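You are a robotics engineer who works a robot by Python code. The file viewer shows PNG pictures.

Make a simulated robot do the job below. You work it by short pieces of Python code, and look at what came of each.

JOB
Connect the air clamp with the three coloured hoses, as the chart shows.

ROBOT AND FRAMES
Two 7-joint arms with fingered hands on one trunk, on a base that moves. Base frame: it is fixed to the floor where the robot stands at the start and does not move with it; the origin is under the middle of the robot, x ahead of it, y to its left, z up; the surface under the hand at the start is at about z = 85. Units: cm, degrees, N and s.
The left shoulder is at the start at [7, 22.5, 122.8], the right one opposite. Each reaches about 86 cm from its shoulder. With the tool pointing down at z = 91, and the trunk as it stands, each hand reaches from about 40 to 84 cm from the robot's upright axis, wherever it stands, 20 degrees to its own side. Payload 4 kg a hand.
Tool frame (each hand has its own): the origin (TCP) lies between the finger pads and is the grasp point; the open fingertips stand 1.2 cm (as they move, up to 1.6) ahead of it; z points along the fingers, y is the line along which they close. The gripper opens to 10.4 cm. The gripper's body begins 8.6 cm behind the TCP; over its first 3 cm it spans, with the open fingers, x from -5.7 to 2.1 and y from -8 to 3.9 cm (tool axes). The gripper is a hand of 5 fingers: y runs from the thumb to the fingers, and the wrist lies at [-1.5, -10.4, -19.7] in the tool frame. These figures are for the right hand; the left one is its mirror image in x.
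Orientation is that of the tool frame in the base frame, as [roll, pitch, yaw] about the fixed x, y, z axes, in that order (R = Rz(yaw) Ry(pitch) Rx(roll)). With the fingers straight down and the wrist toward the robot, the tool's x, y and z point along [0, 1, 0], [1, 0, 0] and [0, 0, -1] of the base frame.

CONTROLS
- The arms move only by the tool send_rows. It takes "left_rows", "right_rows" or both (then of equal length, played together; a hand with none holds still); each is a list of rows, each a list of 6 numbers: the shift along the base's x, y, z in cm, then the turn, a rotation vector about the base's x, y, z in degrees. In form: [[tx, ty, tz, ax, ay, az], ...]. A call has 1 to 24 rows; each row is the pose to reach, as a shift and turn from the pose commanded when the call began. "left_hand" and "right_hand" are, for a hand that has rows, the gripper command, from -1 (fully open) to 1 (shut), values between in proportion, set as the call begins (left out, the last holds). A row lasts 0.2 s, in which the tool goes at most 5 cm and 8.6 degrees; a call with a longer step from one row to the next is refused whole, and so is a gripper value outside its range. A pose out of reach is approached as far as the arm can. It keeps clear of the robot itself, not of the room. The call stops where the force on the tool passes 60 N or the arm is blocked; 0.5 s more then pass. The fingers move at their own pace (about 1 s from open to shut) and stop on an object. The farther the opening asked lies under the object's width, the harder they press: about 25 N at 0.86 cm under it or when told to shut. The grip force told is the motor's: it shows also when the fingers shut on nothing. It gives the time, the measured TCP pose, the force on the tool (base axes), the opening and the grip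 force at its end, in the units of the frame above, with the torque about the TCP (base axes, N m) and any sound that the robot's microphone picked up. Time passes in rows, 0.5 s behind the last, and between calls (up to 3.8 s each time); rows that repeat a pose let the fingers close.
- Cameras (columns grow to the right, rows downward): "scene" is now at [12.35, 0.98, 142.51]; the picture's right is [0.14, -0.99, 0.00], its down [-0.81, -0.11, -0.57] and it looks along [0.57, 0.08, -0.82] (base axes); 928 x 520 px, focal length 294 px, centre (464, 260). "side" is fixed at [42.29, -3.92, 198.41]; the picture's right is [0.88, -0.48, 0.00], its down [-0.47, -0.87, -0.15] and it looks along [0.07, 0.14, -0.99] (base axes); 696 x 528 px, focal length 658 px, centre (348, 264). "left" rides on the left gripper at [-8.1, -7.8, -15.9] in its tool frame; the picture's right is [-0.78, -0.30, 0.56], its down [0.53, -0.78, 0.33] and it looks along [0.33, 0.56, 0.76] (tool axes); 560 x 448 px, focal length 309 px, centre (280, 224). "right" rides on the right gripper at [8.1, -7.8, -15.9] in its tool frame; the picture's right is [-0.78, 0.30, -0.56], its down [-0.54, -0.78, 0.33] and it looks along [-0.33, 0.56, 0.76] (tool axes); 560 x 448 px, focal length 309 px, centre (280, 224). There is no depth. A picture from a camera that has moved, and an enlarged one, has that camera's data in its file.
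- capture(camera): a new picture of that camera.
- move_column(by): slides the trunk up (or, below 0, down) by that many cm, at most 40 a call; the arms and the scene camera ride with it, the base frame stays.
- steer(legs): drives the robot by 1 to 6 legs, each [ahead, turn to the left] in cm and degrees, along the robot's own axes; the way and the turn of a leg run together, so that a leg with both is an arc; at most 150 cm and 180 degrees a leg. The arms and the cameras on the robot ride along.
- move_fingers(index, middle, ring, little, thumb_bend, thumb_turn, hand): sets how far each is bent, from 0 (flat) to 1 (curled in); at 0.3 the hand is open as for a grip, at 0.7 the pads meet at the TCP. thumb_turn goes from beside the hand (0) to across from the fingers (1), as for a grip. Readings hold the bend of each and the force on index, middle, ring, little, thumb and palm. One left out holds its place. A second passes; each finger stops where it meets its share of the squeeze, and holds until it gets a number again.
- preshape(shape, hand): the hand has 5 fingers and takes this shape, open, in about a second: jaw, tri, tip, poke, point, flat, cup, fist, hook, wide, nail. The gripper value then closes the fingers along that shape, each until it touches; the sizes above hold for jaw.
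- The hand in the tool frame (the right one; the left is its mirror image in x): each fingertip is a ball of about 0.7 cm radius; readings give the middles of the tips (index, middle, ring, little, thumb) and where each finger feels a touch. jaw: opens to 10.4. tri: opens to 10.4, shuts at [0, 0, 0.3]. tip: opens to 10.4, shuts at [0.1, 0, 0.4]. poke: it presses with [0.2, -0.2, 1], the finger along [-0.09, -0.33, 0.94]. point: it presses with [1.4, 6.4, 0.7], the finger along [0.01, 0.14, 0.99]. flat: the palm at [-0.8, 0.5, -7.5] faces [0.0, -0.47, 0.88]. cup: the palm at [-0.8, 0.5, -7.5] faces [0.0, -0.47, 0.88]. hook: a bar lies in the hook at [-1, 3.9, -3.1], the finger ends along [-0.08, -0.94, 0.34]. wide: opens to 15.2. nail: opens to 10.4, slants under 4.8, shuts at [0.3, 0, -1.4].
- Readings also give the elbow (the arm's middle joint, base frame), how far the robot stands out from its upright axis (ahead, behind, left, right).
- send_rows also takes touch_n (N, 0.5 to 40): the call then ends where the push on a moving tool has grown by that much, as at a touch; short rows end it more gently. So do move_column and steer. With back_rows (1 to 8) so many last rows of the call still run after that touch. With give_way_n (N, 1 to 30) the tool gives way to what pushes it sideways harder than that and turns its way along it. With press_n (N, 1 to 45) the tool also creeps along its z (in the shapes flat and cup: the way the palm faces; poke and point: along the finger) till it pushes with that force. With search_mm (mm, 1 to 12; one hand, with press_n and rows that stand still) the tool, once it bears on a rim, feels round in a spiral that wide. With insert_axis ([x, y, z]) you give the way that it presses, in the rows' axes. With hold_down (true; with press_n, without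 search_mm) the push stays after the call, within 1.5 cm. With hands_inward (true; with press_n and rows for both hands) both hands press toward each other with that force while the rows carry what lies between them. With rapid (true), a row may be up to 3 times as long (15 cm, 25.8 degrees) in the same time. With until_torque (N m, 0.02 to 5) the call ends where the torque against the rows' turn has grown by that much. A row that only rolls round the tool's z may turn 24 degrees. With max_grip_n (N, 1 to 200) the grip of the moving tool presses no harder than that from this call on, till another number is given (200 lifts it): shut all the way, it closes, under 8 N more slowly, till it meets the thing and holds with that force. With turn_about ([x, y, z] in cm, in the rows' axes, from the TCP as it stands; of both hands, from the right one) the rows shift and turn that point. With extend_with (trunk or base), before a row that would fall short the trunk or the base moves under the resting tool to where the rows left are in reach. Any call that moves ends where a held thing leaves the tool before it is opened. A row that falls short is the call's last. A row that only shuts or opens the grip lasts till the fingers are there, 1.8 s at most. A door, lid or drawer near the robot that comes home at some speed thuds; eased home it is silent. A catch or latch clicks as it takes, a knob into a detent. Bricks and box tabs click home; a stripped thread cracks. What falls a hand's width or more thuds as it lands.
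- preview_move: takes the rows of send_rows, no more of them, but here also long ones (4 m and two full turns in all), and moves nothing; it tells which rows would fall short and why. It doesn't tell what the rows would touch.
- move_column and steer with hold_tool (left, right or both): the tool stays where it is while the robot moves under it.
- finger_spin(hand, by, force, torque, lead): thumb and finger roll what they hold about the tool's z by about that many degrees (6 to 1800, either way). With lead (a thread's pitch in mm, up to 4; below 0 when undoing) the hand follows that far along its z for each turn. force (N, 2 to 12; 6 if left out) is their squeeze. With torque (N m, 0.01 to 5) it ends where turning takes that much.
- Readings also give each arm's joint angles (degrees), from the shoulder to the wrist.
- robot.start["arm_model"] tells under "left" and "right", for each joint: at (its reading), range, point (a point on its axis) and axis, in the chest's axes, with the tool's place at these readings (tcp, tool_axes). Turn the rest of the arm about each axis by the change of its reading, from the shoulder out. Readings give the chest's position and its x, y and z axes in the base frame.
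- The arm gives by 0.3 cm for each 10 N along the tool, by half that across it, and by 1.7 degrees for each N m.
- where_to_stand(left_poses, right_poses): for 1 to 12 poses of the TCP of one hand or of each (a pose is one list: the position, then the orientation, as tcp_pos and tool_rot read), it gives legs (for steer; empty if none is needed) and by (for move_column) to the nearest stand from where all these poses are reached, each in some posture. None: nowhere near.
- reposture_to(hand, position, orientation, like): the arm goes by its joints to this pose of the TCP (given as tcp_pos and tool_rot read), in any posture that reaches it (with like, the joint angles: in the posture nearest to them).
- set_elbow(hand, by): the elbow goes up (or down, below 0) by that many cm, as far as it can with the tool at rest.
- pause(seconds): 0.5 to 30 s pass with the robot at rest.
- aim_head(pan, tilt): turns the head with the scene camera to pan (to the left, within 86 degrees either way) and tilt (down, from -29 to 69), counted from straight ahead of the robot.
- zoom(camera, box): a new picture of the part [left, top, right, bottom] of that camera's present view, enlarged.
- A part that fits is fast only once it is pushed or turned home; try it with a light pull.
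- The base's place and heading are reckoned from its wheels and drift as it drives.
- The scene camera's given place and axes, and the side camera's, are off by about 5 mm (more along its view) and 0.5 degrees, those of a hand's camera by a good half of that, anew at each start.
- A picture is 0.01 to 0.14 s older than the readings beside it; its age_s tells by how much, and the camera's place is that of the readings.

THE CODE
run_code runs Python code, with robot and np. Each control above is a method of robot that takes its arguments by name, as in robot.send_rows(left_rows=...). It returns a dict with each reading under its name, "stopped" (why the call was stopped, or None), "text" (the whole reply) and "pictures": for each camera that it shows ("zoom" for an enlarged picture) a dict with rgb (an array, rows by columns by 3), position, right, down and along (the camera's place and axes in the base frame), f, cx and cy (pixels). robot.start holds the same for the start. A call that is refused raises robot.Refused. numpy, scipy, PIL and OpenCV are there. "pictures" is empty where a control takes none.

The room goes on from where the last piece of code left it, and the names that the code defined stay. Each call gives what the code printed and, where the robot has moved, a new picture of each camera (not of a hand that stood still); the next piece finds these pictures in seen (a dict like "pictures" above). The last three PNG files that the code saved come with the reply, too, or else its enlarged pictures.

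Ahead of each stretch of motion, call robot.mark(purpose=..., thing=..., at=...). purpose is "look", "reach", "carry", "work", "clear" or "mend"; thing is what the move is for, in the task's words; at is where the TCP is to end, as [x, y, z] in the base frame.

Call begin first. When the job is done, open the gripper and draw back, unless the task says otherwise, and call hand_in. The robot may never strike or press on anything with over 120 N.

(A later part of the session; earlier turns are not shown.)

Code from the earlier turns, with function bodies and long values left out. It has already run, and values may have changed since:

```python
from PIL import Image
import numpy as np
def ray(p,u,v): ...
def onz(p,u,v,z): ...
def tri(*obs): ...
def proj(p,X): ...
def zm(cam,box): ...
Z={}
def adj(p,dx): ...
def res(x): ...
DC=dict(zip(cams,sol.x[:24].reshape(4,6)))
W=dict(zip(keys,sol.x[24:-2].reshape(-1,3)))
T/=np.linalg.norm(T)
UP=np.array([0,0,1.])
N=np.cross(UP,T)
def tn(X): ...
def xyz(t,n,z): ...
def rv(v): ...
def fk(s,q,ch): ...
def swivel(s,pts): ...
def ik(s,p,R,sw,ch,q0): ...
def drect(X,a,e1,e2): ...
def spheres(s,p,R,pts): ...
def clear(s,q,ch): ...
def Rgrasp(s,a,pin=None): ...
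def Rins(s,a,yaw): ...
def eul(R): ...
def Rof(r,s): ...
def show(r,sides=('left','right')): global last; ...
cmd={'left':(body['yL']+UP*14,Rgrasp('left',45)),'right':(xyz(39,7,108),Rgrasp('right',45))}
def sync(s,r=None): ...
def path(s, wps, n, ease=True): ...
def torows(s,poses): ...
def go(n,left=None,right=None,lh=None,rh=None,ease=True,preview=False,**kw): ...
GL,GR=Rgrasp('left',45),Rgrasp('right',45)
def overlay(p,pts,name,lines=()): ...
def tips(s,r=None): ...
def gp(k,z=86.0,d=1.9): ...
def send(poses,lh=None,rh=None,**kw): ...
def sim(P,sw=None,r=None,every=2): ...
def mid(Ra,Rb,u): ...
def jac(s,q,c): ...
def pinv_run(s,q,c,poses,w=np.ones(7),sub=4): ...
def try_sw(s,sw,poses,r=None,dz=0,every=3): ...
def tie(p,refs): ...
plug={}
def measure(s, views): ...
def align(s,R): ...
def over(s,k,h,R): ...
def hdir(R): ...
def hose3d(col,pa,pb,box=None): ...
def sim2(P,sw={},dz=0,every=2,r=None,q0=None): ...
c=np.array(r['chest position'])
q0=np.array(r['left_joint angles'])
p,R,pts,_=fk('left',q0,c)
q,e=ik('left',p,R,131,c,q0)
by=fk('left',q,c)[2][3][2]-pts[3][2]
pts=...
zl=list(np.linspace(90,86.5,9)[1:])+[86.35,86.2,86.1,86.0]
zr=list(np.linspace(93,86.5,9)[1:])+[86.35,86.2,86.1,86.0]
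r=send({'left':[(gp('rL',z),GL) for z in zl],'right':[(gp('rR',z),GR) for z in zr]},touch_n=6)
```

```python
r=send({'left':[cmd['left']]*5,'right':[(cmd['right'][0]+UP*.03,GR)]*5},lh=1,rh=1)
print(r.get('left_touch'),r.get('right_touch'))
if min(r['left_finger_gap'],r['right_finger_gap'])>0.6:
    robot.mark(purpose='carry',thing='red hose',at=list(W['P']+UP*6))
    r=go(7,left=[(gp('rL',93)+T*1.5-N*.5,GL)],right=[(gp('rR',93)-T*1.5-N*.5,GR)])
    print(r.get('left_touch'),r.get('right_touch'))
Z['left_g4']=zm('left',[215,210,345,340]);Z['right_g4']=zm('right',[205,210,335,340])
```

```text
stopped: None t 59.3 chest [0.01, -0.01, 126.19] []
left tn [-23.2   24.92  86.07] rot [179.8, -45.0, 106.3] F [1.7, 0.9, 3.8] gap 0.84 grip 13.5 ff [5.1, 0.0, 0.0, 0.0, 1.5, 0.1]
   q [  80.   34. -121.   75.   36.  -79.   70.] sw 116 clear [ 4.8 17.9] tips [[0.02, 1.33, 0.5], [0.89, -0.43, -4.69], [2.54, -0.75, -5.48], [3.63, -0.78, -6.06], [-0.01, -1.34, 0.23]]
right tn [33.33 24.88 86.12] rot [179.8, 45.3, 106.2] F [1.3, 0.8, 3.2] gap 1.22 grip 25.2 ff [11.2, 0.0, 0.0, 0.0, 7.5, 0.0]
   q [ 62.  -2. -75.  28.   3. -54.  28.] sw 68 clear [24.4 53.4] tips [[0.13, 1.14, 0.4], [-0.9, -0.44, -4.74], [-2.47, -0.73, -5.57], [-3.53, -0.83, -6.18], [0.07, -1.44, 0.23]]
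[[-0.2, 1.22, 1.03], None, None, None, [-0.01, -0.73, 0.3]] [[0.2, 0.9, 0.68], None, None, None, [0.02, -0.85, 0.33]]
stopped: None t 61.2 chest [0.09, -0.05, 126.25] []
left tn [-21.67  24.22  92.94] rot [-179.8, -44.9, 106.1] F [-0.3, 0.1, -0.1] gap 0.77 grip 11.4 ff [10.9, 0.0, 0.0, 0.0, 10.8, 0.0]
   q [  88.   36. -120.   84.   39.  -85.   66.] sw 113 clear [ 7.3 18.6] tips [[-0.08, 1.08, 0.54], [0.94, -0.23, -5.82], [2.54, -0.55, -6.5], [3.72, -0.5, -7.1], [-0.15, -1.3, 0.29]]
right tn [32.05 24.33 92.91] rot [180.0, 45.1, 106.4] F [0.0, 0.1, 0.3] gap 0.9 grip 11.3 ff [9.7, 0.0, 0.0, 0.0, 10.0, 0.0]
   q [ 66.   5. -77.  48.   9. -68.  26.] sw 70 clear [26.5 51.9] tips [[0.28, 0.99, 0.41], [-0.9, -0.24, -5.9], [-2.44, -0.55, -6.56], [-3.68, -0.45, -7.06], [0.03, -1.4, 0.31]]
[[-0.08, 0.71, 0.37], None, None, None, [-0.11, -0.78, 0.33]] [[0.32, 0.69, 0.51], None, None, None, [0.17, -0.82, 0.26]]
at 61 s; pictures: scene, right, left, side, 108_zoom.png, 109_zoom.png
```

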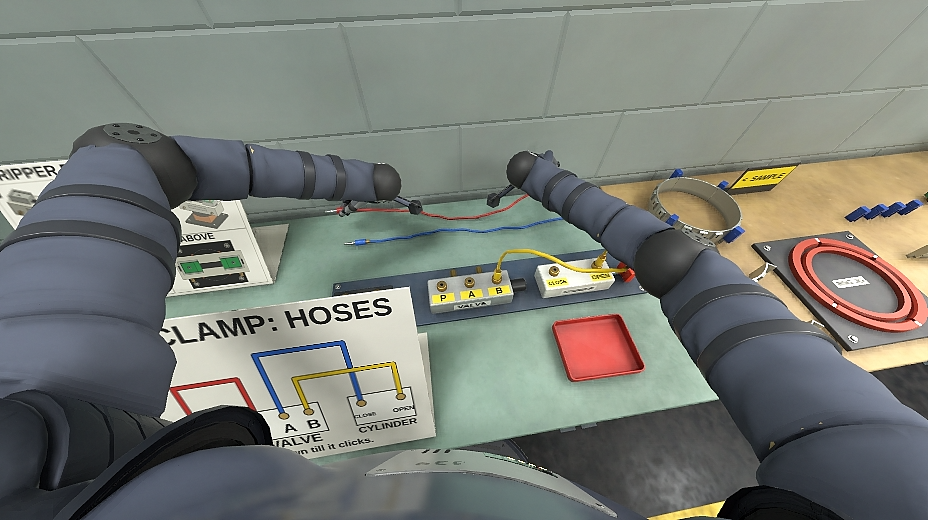

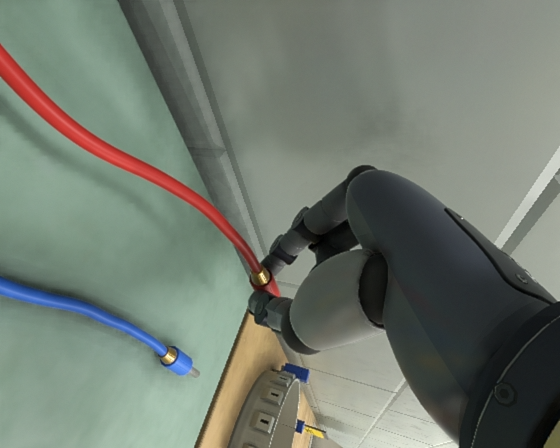

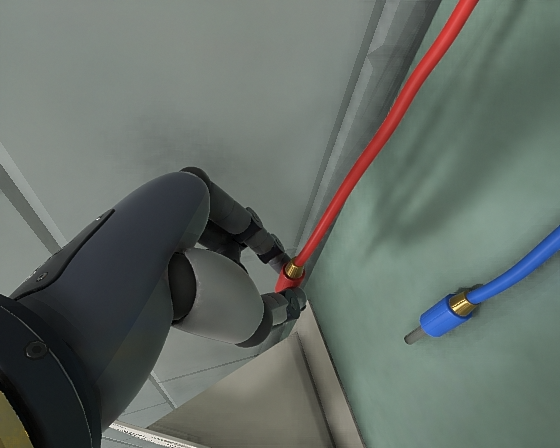

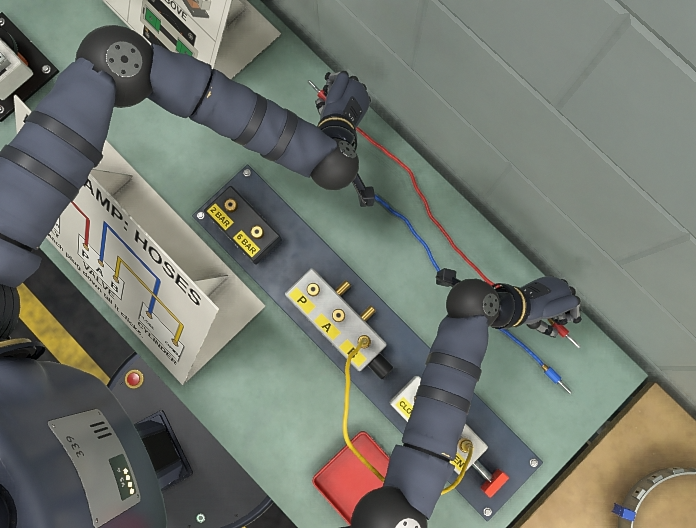

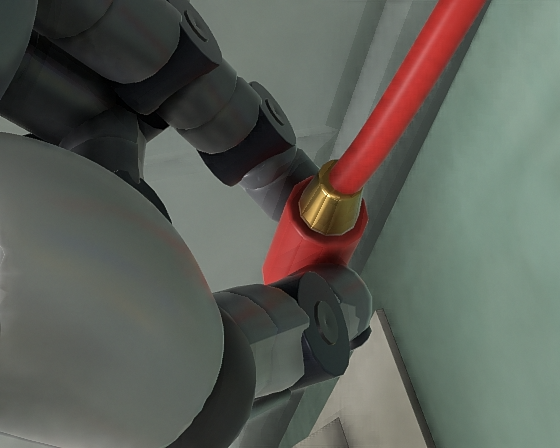

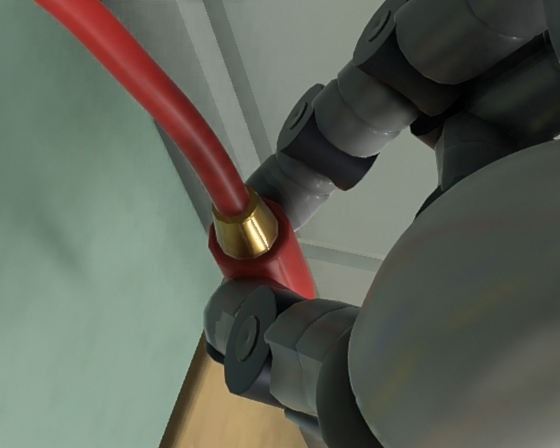

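```python
IL6,IRP=Rins('left',45,-78),Rins('right',45,68)
sv=dict(cmd);cmd['left']=(cmd['left'][0]+UP*6,GL);cmd['right']=(cmd['right'][0]+UP*6,GR)
wl=[(xyz(-20,20,101),mid(GL,IL6,.25)),(xyz(-17,14,102),mid(GL,IL6,.6)),(xyz(-14.5,6,101),mid(GL,IL6,.9)),(W['6']+UP*9.5+N*.6,IL6)]
wr=[(xyz(26,20,100),mid(GR,IRP,.25)),(xyz(14,14,101),mid(GR,IRP,.6)),(xyz(3.5,6,100.5),mid(GR,IRP,.9)),(W['P']+UP*8+N*.6,IRP)]
P={'left':path('left',wl,24),'right':path('right',wr,24)};cmd.update(sv)
q=sim2(P,dz=6)
c=np.array(last['chest position'])+[0,0,6]
for sw in(105,115,125):
    qq,e=ik('left',W['6']+UP*1.3+N*.6,IL6,sw,c,q['left']);print(sw,qq.round(0),e,clear('left',qq,c))
qq,e=ik('right',W['P']+UP*1.3+N*.6,IRP,55,c,q['right']);print(qq.round(0),e)
```

```text
0 |l [-21.  24.  99.] q[  88.   38. -119.   87.   40.  -84.   65.] sw112 e0.0 c[14. 19.] arch[20.] n29 |r [31. 24. 99.] q[ 66.   7. -75.  51.  11. -68.  24.] sw69 e0.0 c[27. 52.] arch[-2.] n29 hh 11
 2 |l [-21.  23. 100.] q[  90.   43. -118.   92.   43.  -79.   61.] sw111 e0.0 c[14. 19.] arch[20.] n28 |r [30. 23. 99.] q[ 66.  10. -73.  57.  18. -70.  19.] sw67 e0.0 c[28. 52.] arch[-2.] n28 hh 12
 4 |l [-21.  21. 101.] q[  92.   48. -116.   96.   47.  -74.   55.] sw108 e0.0 c[15. 19.] arch[21.] n27 |r [ 28.  21. 100.] q[ 65.  12. -70.  62.  26. -71.  13.] sw65 e0.0 c[26. 52.] arch[-1.] n27 hh 13
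 6 |l [-20.  20. 101.] q[  94.   53. -114.   99.   54.  -67.   47.] sw106 e0.0 c[15. 19.] arch[22.] n26 |r [ 26.  20. 100.] q[ 65.  13. -67.  65.  35. -72.   7.] sw63 e0.0 c[25. 52.] arch[0.] n26 hh 15
 8 |l [-19.  18. 101.] q[  94.   57. -112.  100.   64.  -61.   37.] sw104 e0.0 c[15. 19.] arch[24.] n25 |r [ 23.  18. 100.] q[ 65.  13. -63.  65.  45. -73.   1.] sw60 e0.0 c[24. 53.] arch[1.] n25 hh 17
10 |l [-18.  17. 102.] q[  94.   60. -110.   99.   76.  -56.   23.] sw103 e0.0 c[15. 18.] arch[27.] n24 |r [ 19.  17. 101.] q[ 64.  12. -60.  64.  54. -76.  -5.] sw57 e0.0 c[24. 53.] arch[1.] n24 hh 19
12 |l [-17.  15. 102.] q[  92.   62. -108.   96.   91.  -53.    8.] sw102 e0.0 c[15. 17.] arch[30.] n23 |r [ 16.  15. 101.] q[ 63.   9. -57.  62.  63. -78. -11.] sw54 e0.0 c[24. 53.] arch[1.] n23 hh 21
14 |l [-17.  13. 102.] q[  88.   64. -105.   94.  105.  -54.   -7.] sw101 e0.0 c[14. 15.] arch[31.] n21 |r [ 12.  13. 101.] q[ 62.   7. -55.  59.  70. -81. -16.] sw50 e0.0 c[24. 50.] arch[-0.] n21 hh 23
16 |l [-16.  11. 102.] q[  84.   64. -102.   90.  118.  -56.  -20.] sw101 e0.0 c[13. 13.] arch[29.] n20 |r [  9.  11. 101.] q[ 61.   4. -52.  56.  76. -83. -20.] sw47 e0.0 c[23. 47.] arch[-1.] n19 hh 18
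18 |l [-15.   8. 101.] q[ 80.  63. -99.  88. 128. -60. -30.] sw101 e0.0 c[12. 12.] arch[27.] n20 |r [  6.   8. 101.] q[ 58.   2. -51.  54.  82. -86. -24.] sw43 e0.0 c[23. 44.] arch[-3.] n18 hh 14
20 |l [-14.   6. 101.] q[ 75.  63. -98.  87. 135. -63. -38.] sw101 e0.0 c[11. 11.] arch[25.] n20 |r [  3.   6. 100.] q[ 55.   0. -49.  53.  86. -88. -26.] sw41 e0.0 c[21. 42.] arch[-4.] n17 hh 11
22 |l [-14.   2. 100.] q[ 71.  63. -97.  88. 140. -65. -44.] sw102 e0.0 c[ 9. 11.] arch[23.] n18 |r [  1.   2. 100.] q[ 51.  -0. -49.  57.  89. -90. -26.] sw38 e0.0 c[18. 40.] arch[-3.] n15 hh 8
23 |l [-14.   1. 100.] q[ 69.  63. -97.  89. 142. -66. -46.] sw103 e0.0 c[ 9. 12.] arch[23.] n17 |r [ 0.  1. 99.] q[ 49.  -0. -49.  58.  90. -90. -26.] sw37 e0.0 c[17. 39.] arch[-3.] n15 hh 6
105 [ 58.  57. -94.  78. 142. -64. -55.] 5.981736120737991e-14 (np.float64(4.823062523636049), np.float64(10.062033524493177))
115 [  69.   55. -111.   78.  153.  -61.  -61.] 3.2470904784419037e-12 (np.float64(7.519258470541729), np.float64(10.111583487585452))
125 [  78.   52. -126.   78.  164.  -58.  -68.] 2.2975414796047606e-11 (np.float64(9.851646544763575), np.float64(10.235180523170033))
[ 53.   0. -67.  46. 105. -80. -38.] 2.369795540786108e-14
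at 61 s; pictures: none, as the robot has not moved
```

```python
r=robot.move_column(by=6);show(r);sync('left');sync('right')
r=go(20,left=wl[:2]+[(xyz(-15,8,101.5),mid(GL,IL6,.85))],right=wr[:2]+[(xyz(5.5,8,101),mid(GR,IRP,.85))])
```

```text
stopped: None t 62.8 chest [-0.06, 0.05, 132.18] []
left tn [-21.66  24.33  98.81] rot [-179.6, -45.0, 105.9] F [0.2, 0.3, -0.2] gap 0.76 grip 11.4 ff [10.8, 0.1, 0.1, 0.0, 10.8, 0.0]
   q [  88.   36. -120.   84.   39.  -85.   66.] sw 114 clear [13.3 19.2] tips [[-0.24, 1.14, 0.51], [0.94, -0.23, -5.82], [2.54, -0.55, -6.5], [3.72, -0.5, -7.1], [-0.15, -1.3, 0.29]]
right tn [31.86 24.36 98.77] rot [-179.9, 45.1, 106.5] F [-0.3, -0.5, -0.3] gap 0.94 grip 11.0 ff [9.7, 0.0, 0.0, 0.0, 10.2, 0.0]
   q [ 66.   5. -76.  48.   9. -68.  25.] sw 70 clear [26.6 51.8] tips [[0.12, 0.93, 0.47], [-0.9, -0.24, -5.9], [-2.51, -0.36, -6.62], [-3.68, -0.45, -7.06], [0.21, -1.39, 0.3]]
stopped: None t 67.3 chest [0.01, 0.01, 131.9] []
left tn [-15.03   7.98 101.68] rot [-170.5, 32.7, 43.7] F [0.0, -1.3, 0.3] gap 0.8 grip 11.0 ff [11.1, 0.1, 0.1, 0.0, 11.1, 0.1]
   q [ 80.  63. -99.  87. 131. -61. -32.] sw 101 clear [11.5 11.2] tips [[-0.16, 1.1, 0.41], [0.94, -0.23, -5.82], [2.49, -0.36, -6.53], [3.72, -0.5, -7.1], [-0.15, -1.3, 0.29]]
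right tn [  5.42   8.11 101.04] rot [-171.6, -32.5, 160.9] F [0.1, -0.5, -0.5] gap 1.02 grip 11.0 ff [10.4, 0.1, 0.0, 0.1, 10.9, 0.0]
   q [ 58.   1. -49.  53.  82. -88. -24.] sw 42 clear [23.  43.9] tips [[0.12, 0.93, 0.47], [-0.9, -0.24, -5.9], [-2.51, -0.36, -6.62], [-3.68, -0.45, -7.06], [0.01, -1.38, 0.27]]
at 67 s; pictures: scene, right, left, side
```

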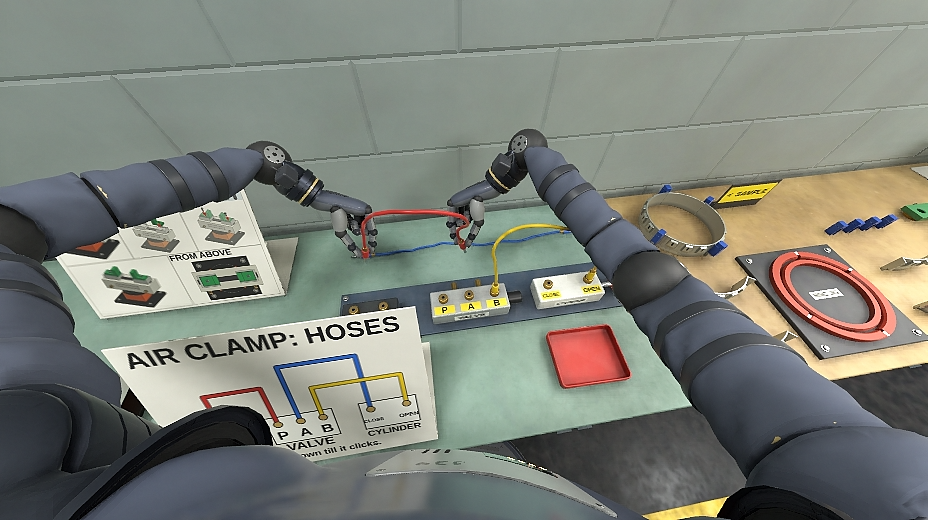

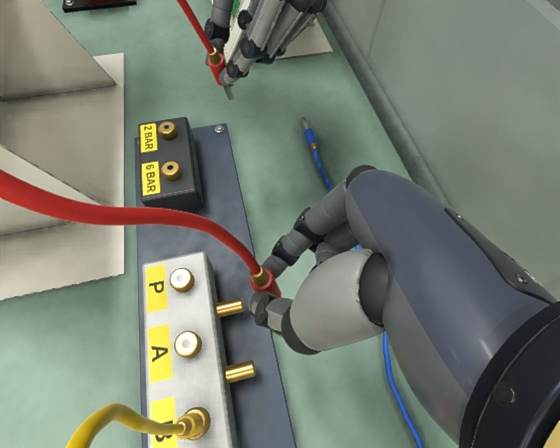

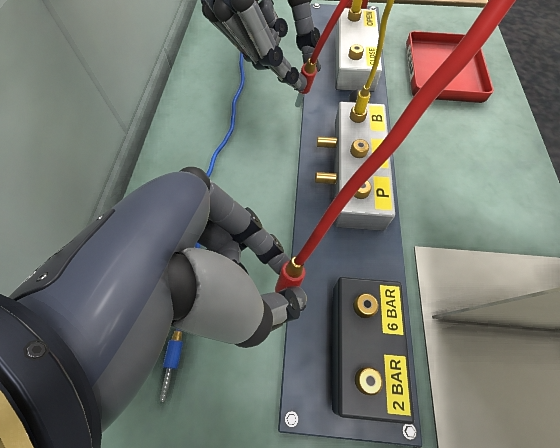

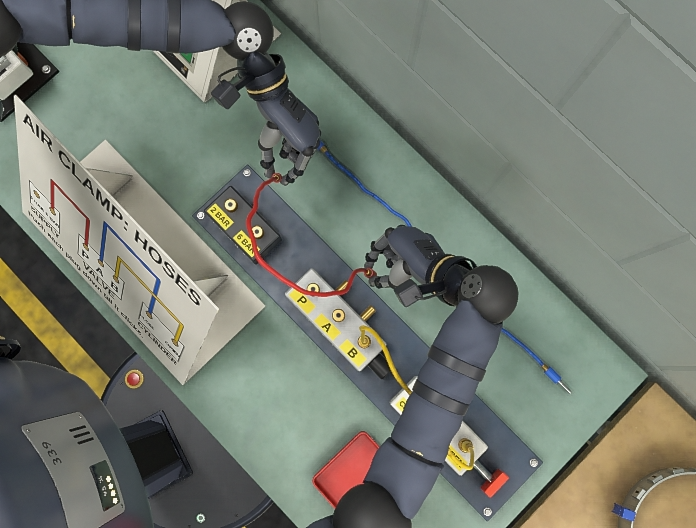

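```python
plug['left']=(np.array([2.85,-.1,3.45]),np.array([.707,0,.707]));plug['right']=(np.array([-2.8,-.2,3.6]),np.array([-.707,0,.707]))
r=go(8,left=[(xyz(-14.2,3,100),mid(GL,IL6,.96)),over('left','6',2.5,IL6)],right=[(xyz(1.5,3,100),mid(GR,IRP,.96)),over('right','P',2.5,IRP)])
def elbow_to(s,sw):
    c=np.array(last['chest position']);q0=np.array(last[s+'_joint angles']);p,R,pts,_=fk(s,q0,c)
    q,e=ik(s,p,R,sw,c,q0);by=fk(s,q,c)[2][3][2]-pts[3][2];print(q,e,by)
    r=robot.set_elbow(hand=s,by=float(round(by,1)));show(r)
elbow_to('left',118)
def zat(cam,X,half):
    p=robot.capture(camera=cam)['pictures'][cam];u,v=proj(p,X);h,w=p['rgb'].shape[:2]
    hw=half*w/h;u=np.clip(u,hw,w-hw);v=np.clip(v,half,h-half)
    return zm(cam,[int(u-hw),int(v-half),int(u+hw),int(v+half)])
Z['sc_h']=zat('scene',(W['6']+W['P'])/2+UP*4,38);Z['right_h']=zat('right',W['6']+UP*4,55);Z['left_h']=zat('left',W['P']+UP*4,55)
for k in('sc_h','right_h','left_h'):Image.fromarray(Z[k]['rgb']).save(k+'.png')
```

```text
stopped: None t 69.4 chest [0.07, 0.08, 132.02] []
left tn [-13.79   0.39  97.33] rot [-179.3, 45.1, 29.1] F [-0.9, 1.0, -0.9] gap 0.8 grip 11.7 ff [11.2, 0.0, 0.0, 0.0, 11.1, 0.1]
   q [ 66.  62. -96.  87. 142. -64. -48.] sw 104 clear [ 7.5 11.1] tips [[-0.16, 1.1, 0.41], [0.94, -0.23, -5.82], [2.49, -0.36, -6.53], [3.72, -0.5, -7.1], [-0.15, -1.3, 0.29]]
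right tn [ 0.06  0.5  98.5 ] rot [-179.8, -45.1, 174.2] F [0.0, 0.2, -0.9] gap 1.01 grip 11.3 ff [10.0, 0.1, 0.1, 0.0, 10.6, 0.1]
   q [ 49.  -0. -49.  57.  90. -90. -27.] sw 37 clear [17.5 38.9] tips [[0.12, 0.93, 0.47], [-0.9, -0.24, -5.9], [-2.51, -0.36, -6.62], [-3.68, -0.45, -7.06], [0.12, -1.26, 0.32]]
[  84.6    58.86 -122.98   87.11  156.74  -59.15  -57.54] 5.853301076499001e-10 4.265987167576824
stopped: None t 70.6 chest [-0.11, -0.03, 132.11] []
left tn [-13.77   0.39  97.3 ] rot [-179.3, 45.1, 29.1] F [0.3, -0.7, -0.1] gap 0.8 grip 11.3 ff [11.1, 0.1, 0.0, 0.0, 11.1, 0.0]
   q [  84.   59. -122.   87.  156.  -59.  -57.] sw 118 clear [11.1 11.3] tips [[-0.16, 1.1, 0.41], [0.94, -0.23, -5.82], [2.49, -0.36, -6.53], [3.72, -0.5, -7.1], [-0.15, -1.3, 0.29]]
right tn [ 0.1   0.52 98.45] rot [-179.8, -45.1, 174.2] F [0.7, 0.5, 0.8] gap 1.01 grip 11.2 ff [10.0, 0.1, 0.1, 0.0, 10.6, 0.0]
   q [ 49.  -0. -49.  57.  90. -90. -27.] sw 37 clear [17.4 39. ] tips [[0.12, 0.93, 0.47], [-0.9, -0.24, -5.9], [-2.51, -0.36, -6.62], [-3.68, -0.45, -7.06], [0.12, -1.26, 0.32]]
at 71 s; pictures: scene, right, left, side, sc_h.png, right_h.png, left_h.png
```

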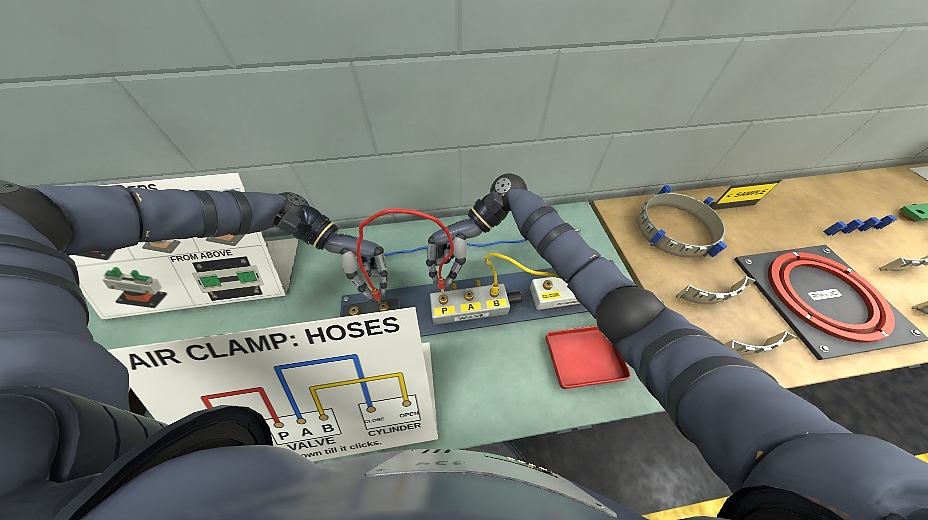

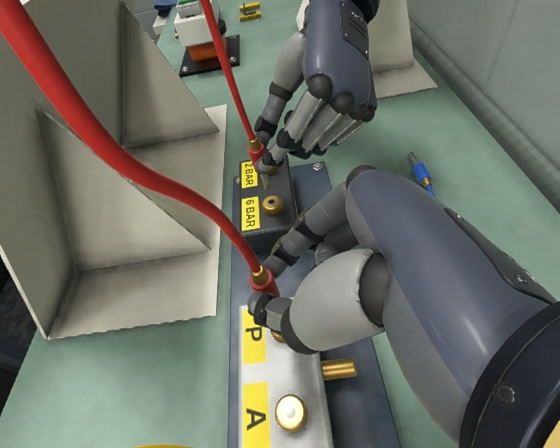

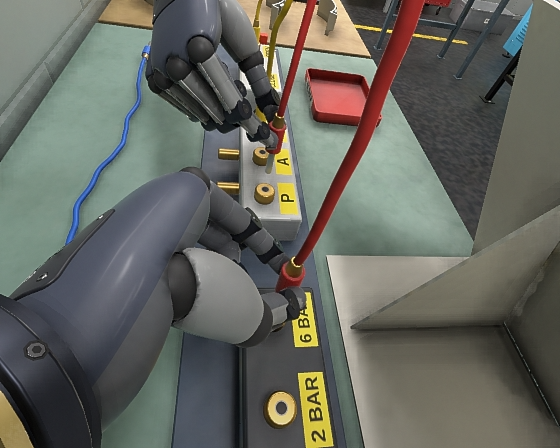

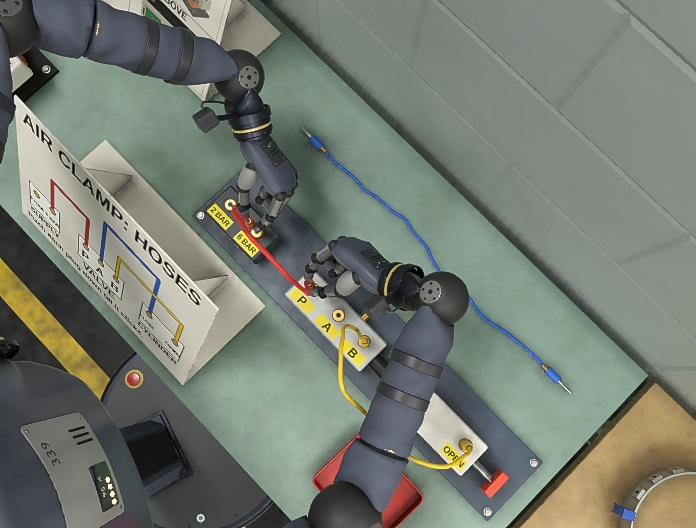

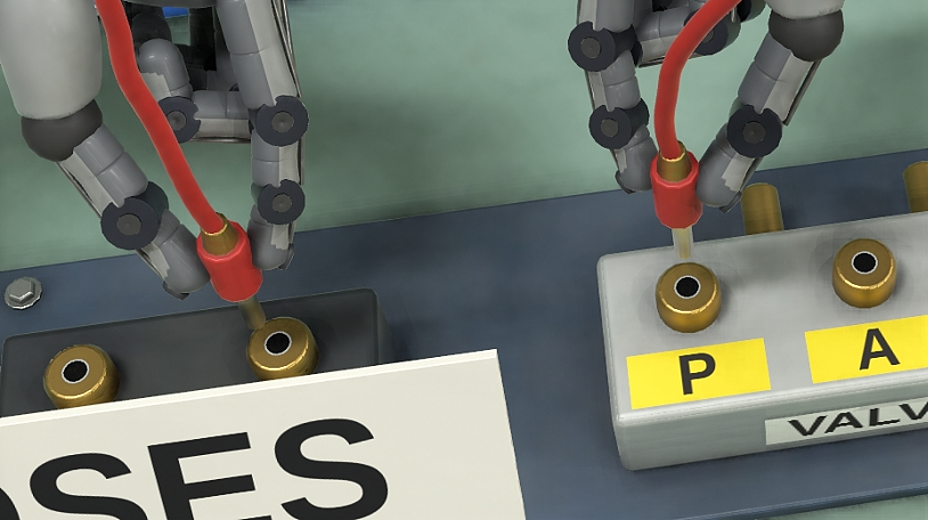

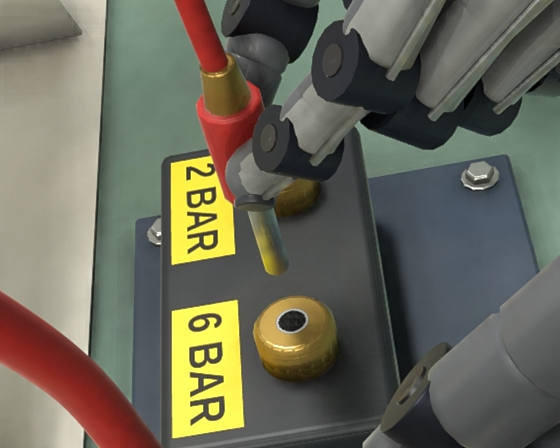

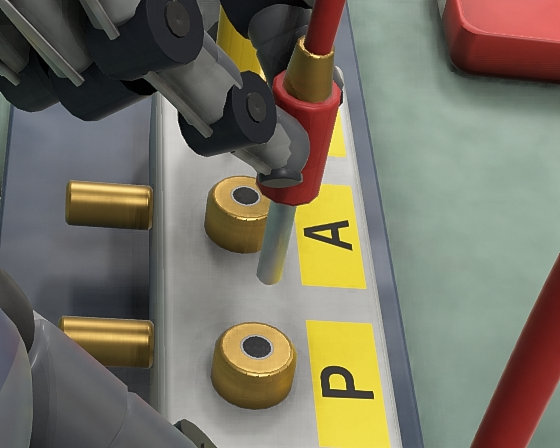

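```python
measure('left',[('sc_h',[('6',277,343)],(257,321),(214,224)),('right_h',[('6',292,321)],(276,263),(217,64))])
measure('right',[('sc_h',[('P',687,287)],(683,250),(672,149)),('left_h',[('P',257,347)],(269,273),(317,46))])
print(tn(tri((adj(Z['sc_h'],DC['scene']),277,343),(Z['right_h'],292,321))[0]), tn(onz(Z['left_h'],257,347,91.37)))
```

```text
left tip [-13.98  -0.05  91.93] [0.05, 0.05] top [-13.7   -0.17  98.84] [0.02, 0.02] len 6.62 tilt t,n [-2.31  0.96] in tool (array([ 3.53, -0.25,  4.07]), array([ 0.73, -0.03,  0.69]))
right tip [ 0.02  0.03 93.61] [0.0, 0.0] top [  0.02  -0.05 100.18] [0.1, 0.1] len 6.27 tilt t,n [-0.04  0.72] in tool (array([-3.08, -0.1 ,  3.76]), array([-0.72,  0.01,  0.7 ]))
[-13.39  -0.19  91.32] [-0.07  0.08 91.37]
at 71 s; pictures: none, as the robot has not moved
```

```python
vs=[(adj(Z['side_valve'],DC['side']),272,164),(adj(Z['left_sup'],DC['left']),262,212),(tie(Z['sc_h'],[('P',687,287)]),277,343),(Z['right_h'],292,321)]
for p,u,v in vs:print(tn(onz(p,u,v,91.37)))
X,e=tri(*vs);print(tn(X),e)
W['6']=xyz(-13.45,0.02,91.37)
measure('left',[('sc_h',[('6',277,343)],(257,321),(214,224)),('right_h',[('6',292,321)],(276,263),(217,64))])
```

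```text
[-13.44  -0.02  91.37]
[-13.58   0.    91.37]
[-13.61  -0.09  91.37]
[-13.18  -0.28  91.37]
[-13.55  -0.08  91.14] [0.09, 0.1, 0.14, 0.26]
left tip [-13.7   -0.06  92.98] [0.04, 0.04] top [-13.46  -0.14  99.6 ] [0.03, 0.03] len 6.33 tilt t,n [-2.09  0.67] in tool (array([2.74, 0.01, 3.37]), array([ 0.72, -0.02,  0.69]))
at 71 s; pictures: none, as the robot has not moved
```

```python
IL1,IR1=align('left',IL6),align('right',IRP)
r=go(4,left=[over('left','6',0.5,IL1)],right=[over('right','P',0.5,IR1)])
Z['sc_h']=zat('scene',(W['6']+W['P'])/2+UP*3,34);Z['right_h']=zat('right',W['6']+UP*2,45);Z['left_h']=zat('left',W['P']+UP*2,45)
for k in('sc_h','right_h','left_h'):Image.fromarray(Z[k]['rgb']).save(k+'.png')
```

```text
stopped: None t 71.8 chest [-0.07, 0.07, 131.78] []
left tn [-13.65   0.5   96.2 ] rot [178.2, 46.1, 27.3] F [0.4, -0.4, 0.6] gap 0.8 grip 11.3 ff [11.1, 0.1, 0.0, 0.1, 11.1, 0.1]
   q [  78.   59. -116.   85.  156.  -61.  -58.] sw 115 clear [ 9.6 10.5] tips [[-0.16, 1.1, 0.41], [0.94, -0.23, -5.82], [2.49, -0.36, -6.53], [3.72, -0.5, -7.1], [-0.15, -1.3, 0.29]]
right tn [ 0.04  0.61 96.71] rot [-179.0, -46.1, 173.6] F [0.3, 0.1, -0.8] gap 1.01 grip 11.2 ff [10.0, 0.1, 0.0, 0.1, 10.7, 0.0]
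   q [ 48.  -1. -49.  53.  90. -90. -29.] sw 37 clear [17.8 38.8] tips [[0.12, 0.93, 0.47], [-0.9, -0.24, -5.9], [-2.51, -0.36, -6.62], [-3.68, -0.45, -7.06], [0.12, -1.26, 0.32]]
at 72 s; pictures: scene, right, left, side, sc_h.png, right_h.png, left_h.png
```

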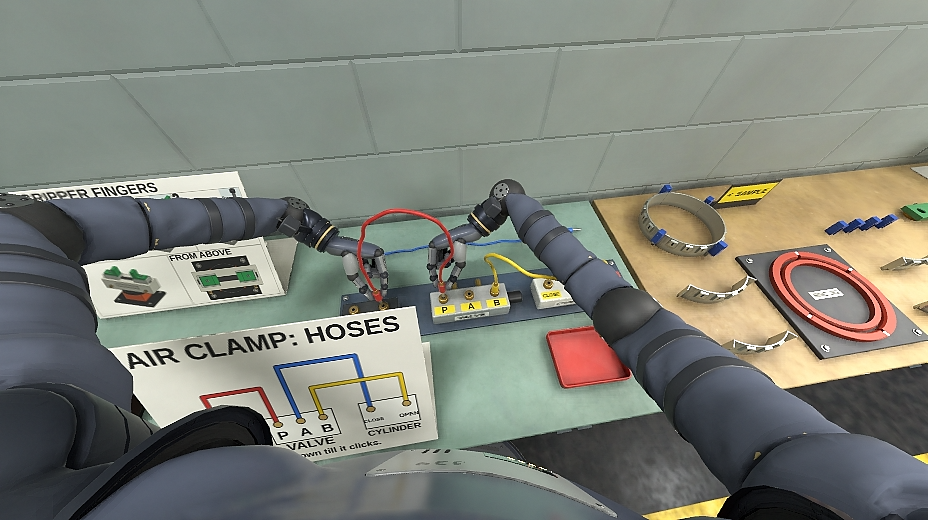

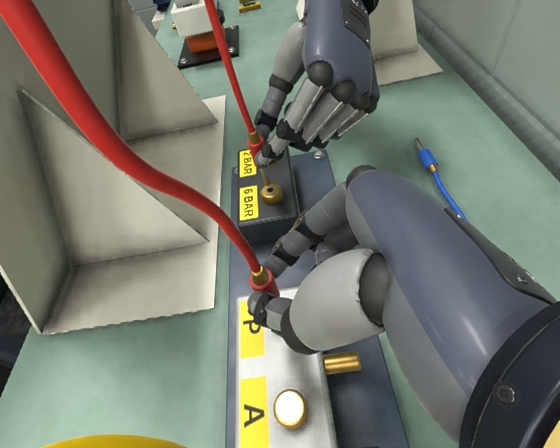

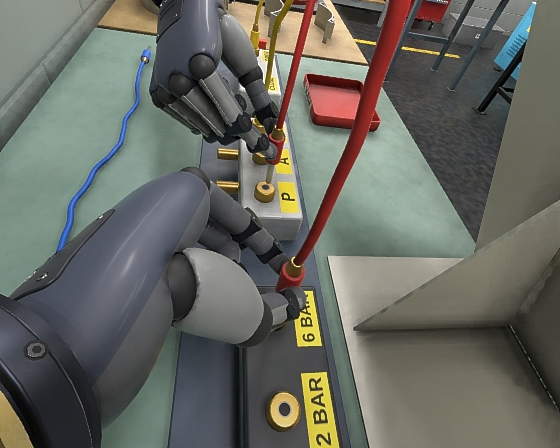

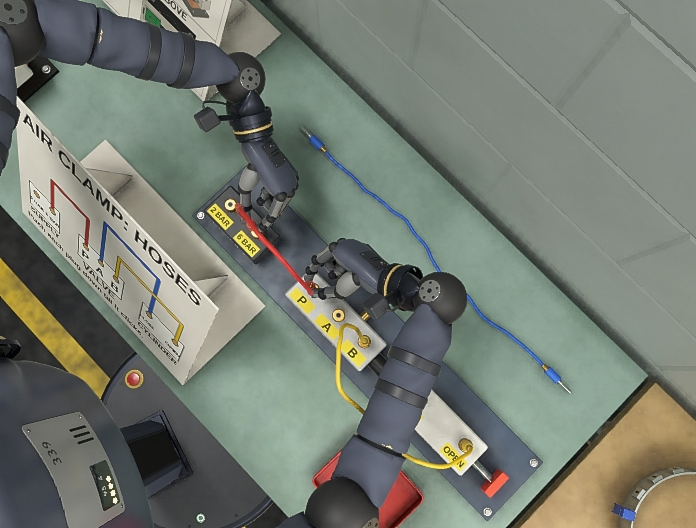

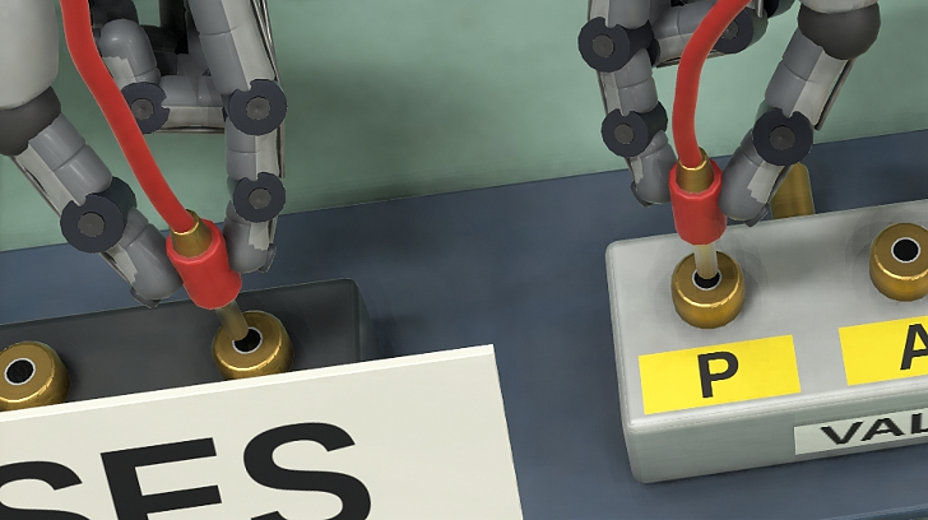

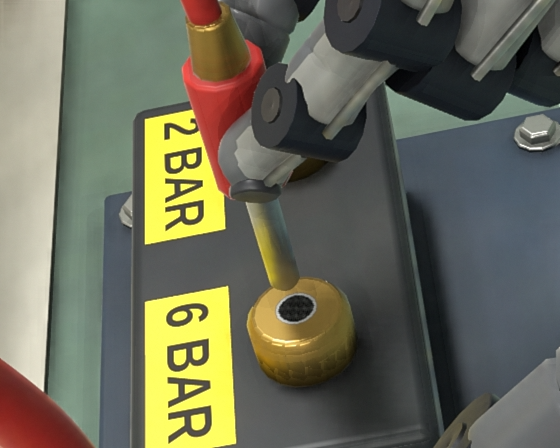

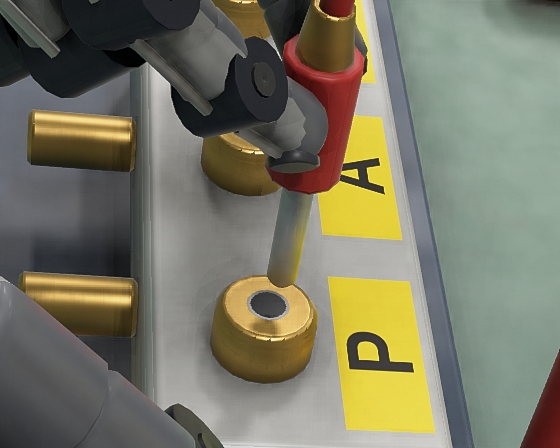

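```python
a,e=tri((tie(Z['sc_h'],[('6',247,339)]),238,327),(tie(Z['right_h'],[('6',295,308)]),283,275));print(tn(a),e)
b,e=tri((tie(Z['sc_h'],[('P',706,277)]),707,267),(tie(Z['left_h'],[('P',268,304)]),283,272));print(tn(b),e)
dl=(W['6']-a)*[1,1,0];dr=(W['P']-b)*[1,1,0];print(dl,dr)
def both(hs,dl=0,dr=0,**kw):
    return send({'left':[(cmd['left'][0]+dl-UP*h,IL1) for h in hs],'right':[(cmd['right'][0]+dr-UP*h,IR1) for h in hs]},**kw)
if max(np.linalg.norm(dl),np.linalg.norm(dr))<0.3:
    robot.mark(purpose='work',thing='red plugs into 6 BAR and P',at=list(cmd['left'][0]-UP*3.5))
    r=both([.1,.3,.55,.8,1.1,1.4],dl,dr,touch_n=5)
    if not r['stopped']:
        r=both(list(np.arange(.3,2.2,.3))+[2.35,2.55,2.75,2.9,3.05,3.2,3.3],touch_n=32)
        print(r.get('heard'))
Z['sc_h']=zat('scene',(W['6']+W['P'])/2+UP*3,34);Z['right_h']=zat('right',W['6']+UP*2,45);Z['left_h']=zat('left',W['P']+UP*2,45)
for k in('sc_h','right_h','left_h'):Image.fromarray(Z[k]['rgb']).save(k+'.png')
```

```text
[-13.5   -0.04  92.3 ] [0.0, 0.0]
[ 0.05 -0.17 92.25] [0.03, 0.03]
[ 0.07 -0.04 -0.  ] [ 0.15  0.1  -0.  ]
stopped: None t 73.5 chest [0.12, 0.07, 132.21] []
left tn [-13.48   0.5   95.  ] rot [178.2, 46.2, 27.3] F [-0.9, 0.3, 0.3] gap 0.8 grip 10.7 ff [11.2, 0.0, 0.0, 0.0, 11.0, 0.1]
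   q [  68.   59. -104.   82.  149.  -63.  -55.] sw 109 clear [ 7.6 10.2] tips [[-0.16, 1.1, 0.41], [0.94, -0.23, -5.82], [2.49, -0.36, -6.53], [3.72, -0.5, -7.1], [-0.15, -1.3, 0.29]]
right tn [ 0.13  0.74 95.43] rot [-179.0, -46.1, 173.6] F [0.4, -0.3, -0.8] gap 1.01 grip 11.3 ff [10.1, 0.1, 0.0, 0.0, 10.5, 0.0]
   q [ 49.  -2. -52.  50.  92. -88. -32.] sw 40 clear [18.  38.7] tips [[0.12, 0.93, 0.47], [-0.9, -0.24, -5.9], [-2.51, -0.36, -6.62], [-3.68, -0.45, -7.06], [0.12, -1.26, 0.32]]
stopped: None t 76.7 chest [-0.15, -0.16, 131.9] ['heard: snap, snap']
left tn [-13.57   0.81  92.38] rot [177.8, 46.1, 27.2] F [2.1, 0.5, 12.8] gap 0.83 grip 24.9 ff [26.5, 0.0, 0.1, 0.0, 26.3, 0.0]
   q [ 61.  57. -97.  78. 146. -65. -57.] sw 107 clear [5.1 9.9] tips [[-0.14, 0.95, 0.36], [0.94, -0.23, -5.82], [2.49, -0.36, -6.53], [3.72, -0.5, -7.1], [-0.52, -1.22, 0.17]]
right tn [ 0.1   0.77 92.75] rot [-179.7, -46.2, 174.0] F [4.1, -2.6, 13.9] gap 0.91 grip 25.9 ff [24.3, 0.1, 0.1, 0.0, 26.1, 0.0]
   q [ 52.  -2. -60.  43.  99. -84. -38.] sw 48 clear [18.  38.6] tips [[0.13, 0.87, 0.35], [-0.9, -0.24, -5.9], [-2.51, -0.36, -6.62], [-3.68, -0.45, -7.06], [0.37, -1.24, 0.23]]
snap, snap
at 77 s; pictures: scene, right, left, side, sc_h.png, right_h.png, left_h.png
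```

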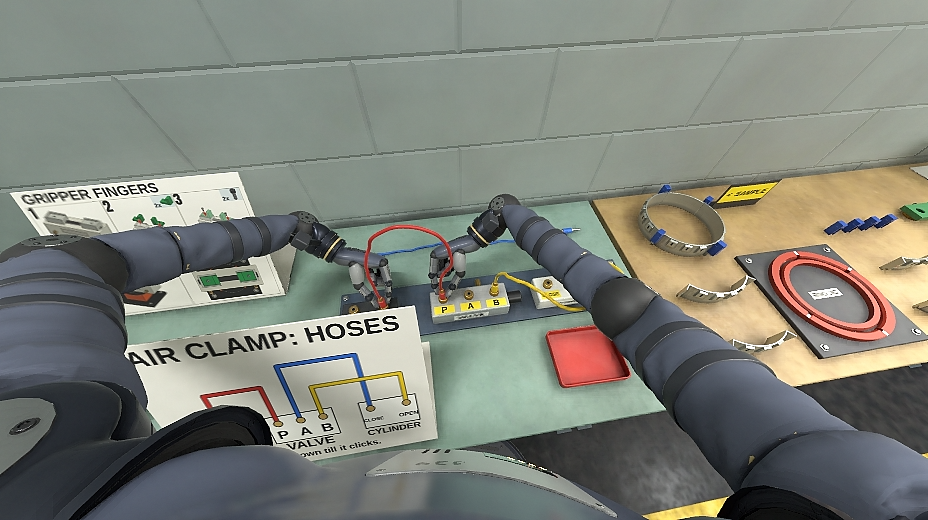

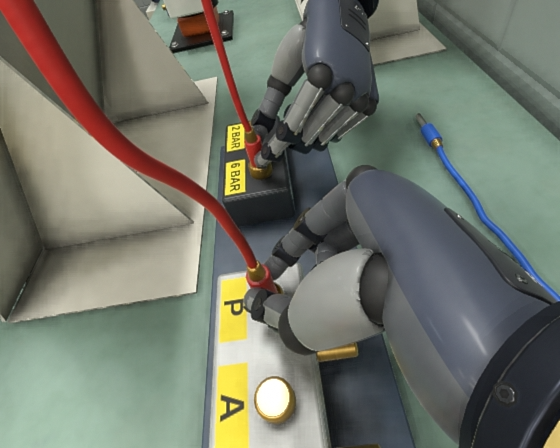

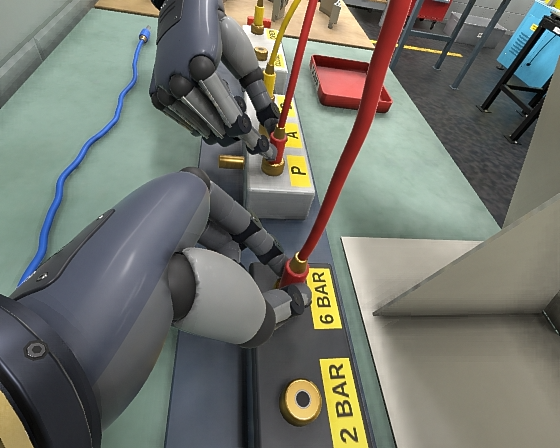

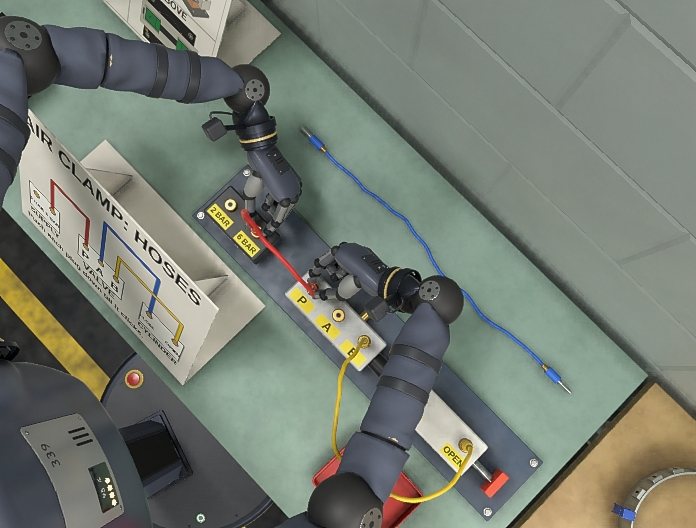

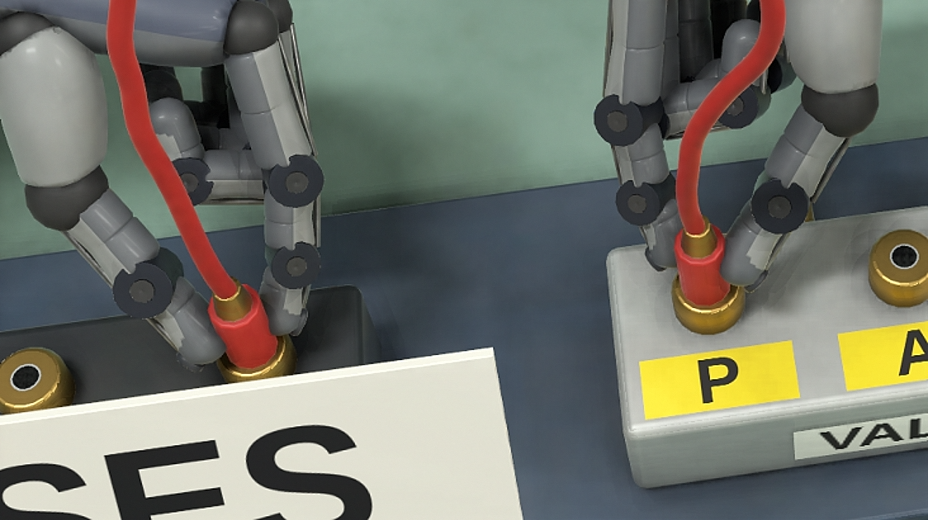

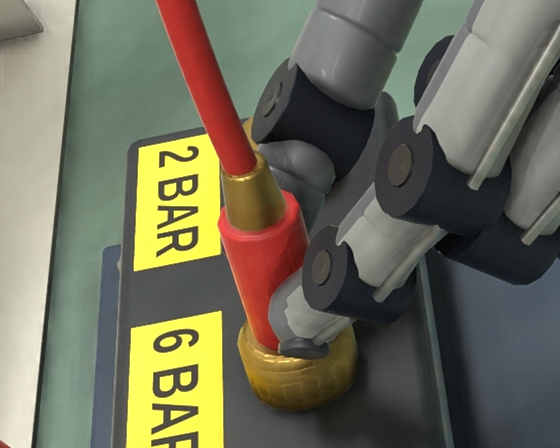

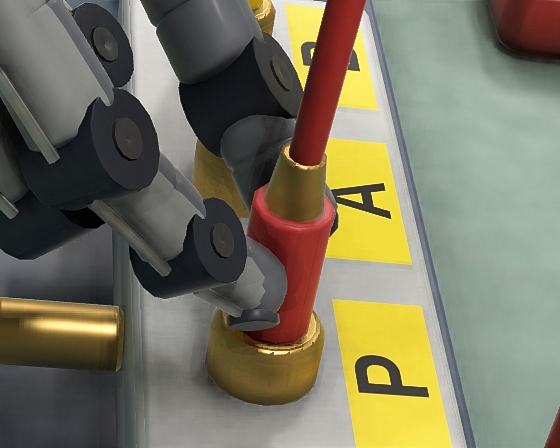

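```python
robot.mark(purpose='work',thing='light pull on the red plugs',at=list(cmd['left'][0]+UP*1.2))
hs=[.35,.7,.95,1.15,1.25,1.25,1.25]
r=send({'left':[(cmd['left'][0]+UP*(h-.08)+hdir(IL1)*.1*h,IL1) for h in hs],'right':[(cmd['right'][0]+UP*h+hdir(IR1)*.1*h,IR1) for h in hs]},max_grip_n=13)
print([(k,r[k]) for k in r if 'mean' in k],r.get('heard'))
Z['sc_h']=zat('scene',(W['6']+W['P'])/2+UP*3,34);Z['right_h']=zat('right',W['6']+UP*2,45);Z['left_h']=zat('left',W['P']+UP*2,45)
for k in('sc_h','right_h','left_h'):Image.fromarray(Z[k]['rgb']).save(k+'.png')
```

```text
stopped: None t 78.3 chest [0.21, 0.08, 131.73] []
left tn [-13.63   0.62  92.65] rot [178.2, 46.2, 27.1] F [0.9, -0.9, -2.4] gap 0.89 grip 13.3 ff [12.7, 0.1, 0.0, 0.1, 12.1, 0.0]
   q [ 61.  58. -97.  80. 146. -64. -56.] sw 106 clear [5.4 9.9] tips [[-0.05, 1.14, 0.43], [0.93, -0.28, -5.89], [2.49, -0.36, -6.53], [3.72, -0.5, -7.1], [-0.04, -1.32, 0.31]]
right tn [ 0.12  0.67 93.05] rot [-178.7, -46.0, 173.2] F [4.5, -0.6, -5.3] gap 0.92 grip 12.7 ff [11.8, 0.0, 0.0, 0.0, 10.2, 0.0]
   q [ 51.  -1. -60.  46.  99. -84. -35.] sw 48 clear [17.8 38.6] tips [[0.14, 0.99, 0.43], [-0.9, -0.24, -5.9], [-2.51, -0.36, -6.62], [-3.68, -0.45, -7.06], [0.09, -1.36, 0.34]]
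[('left_mean force', [-0.09, -1.23, -2.35]), ('right_mean force', [2.87, 0.19, -6.26])] None
at 78 s; pictures: scene, right, left, side, sc_h.png, right_h.png, left_h.png
```

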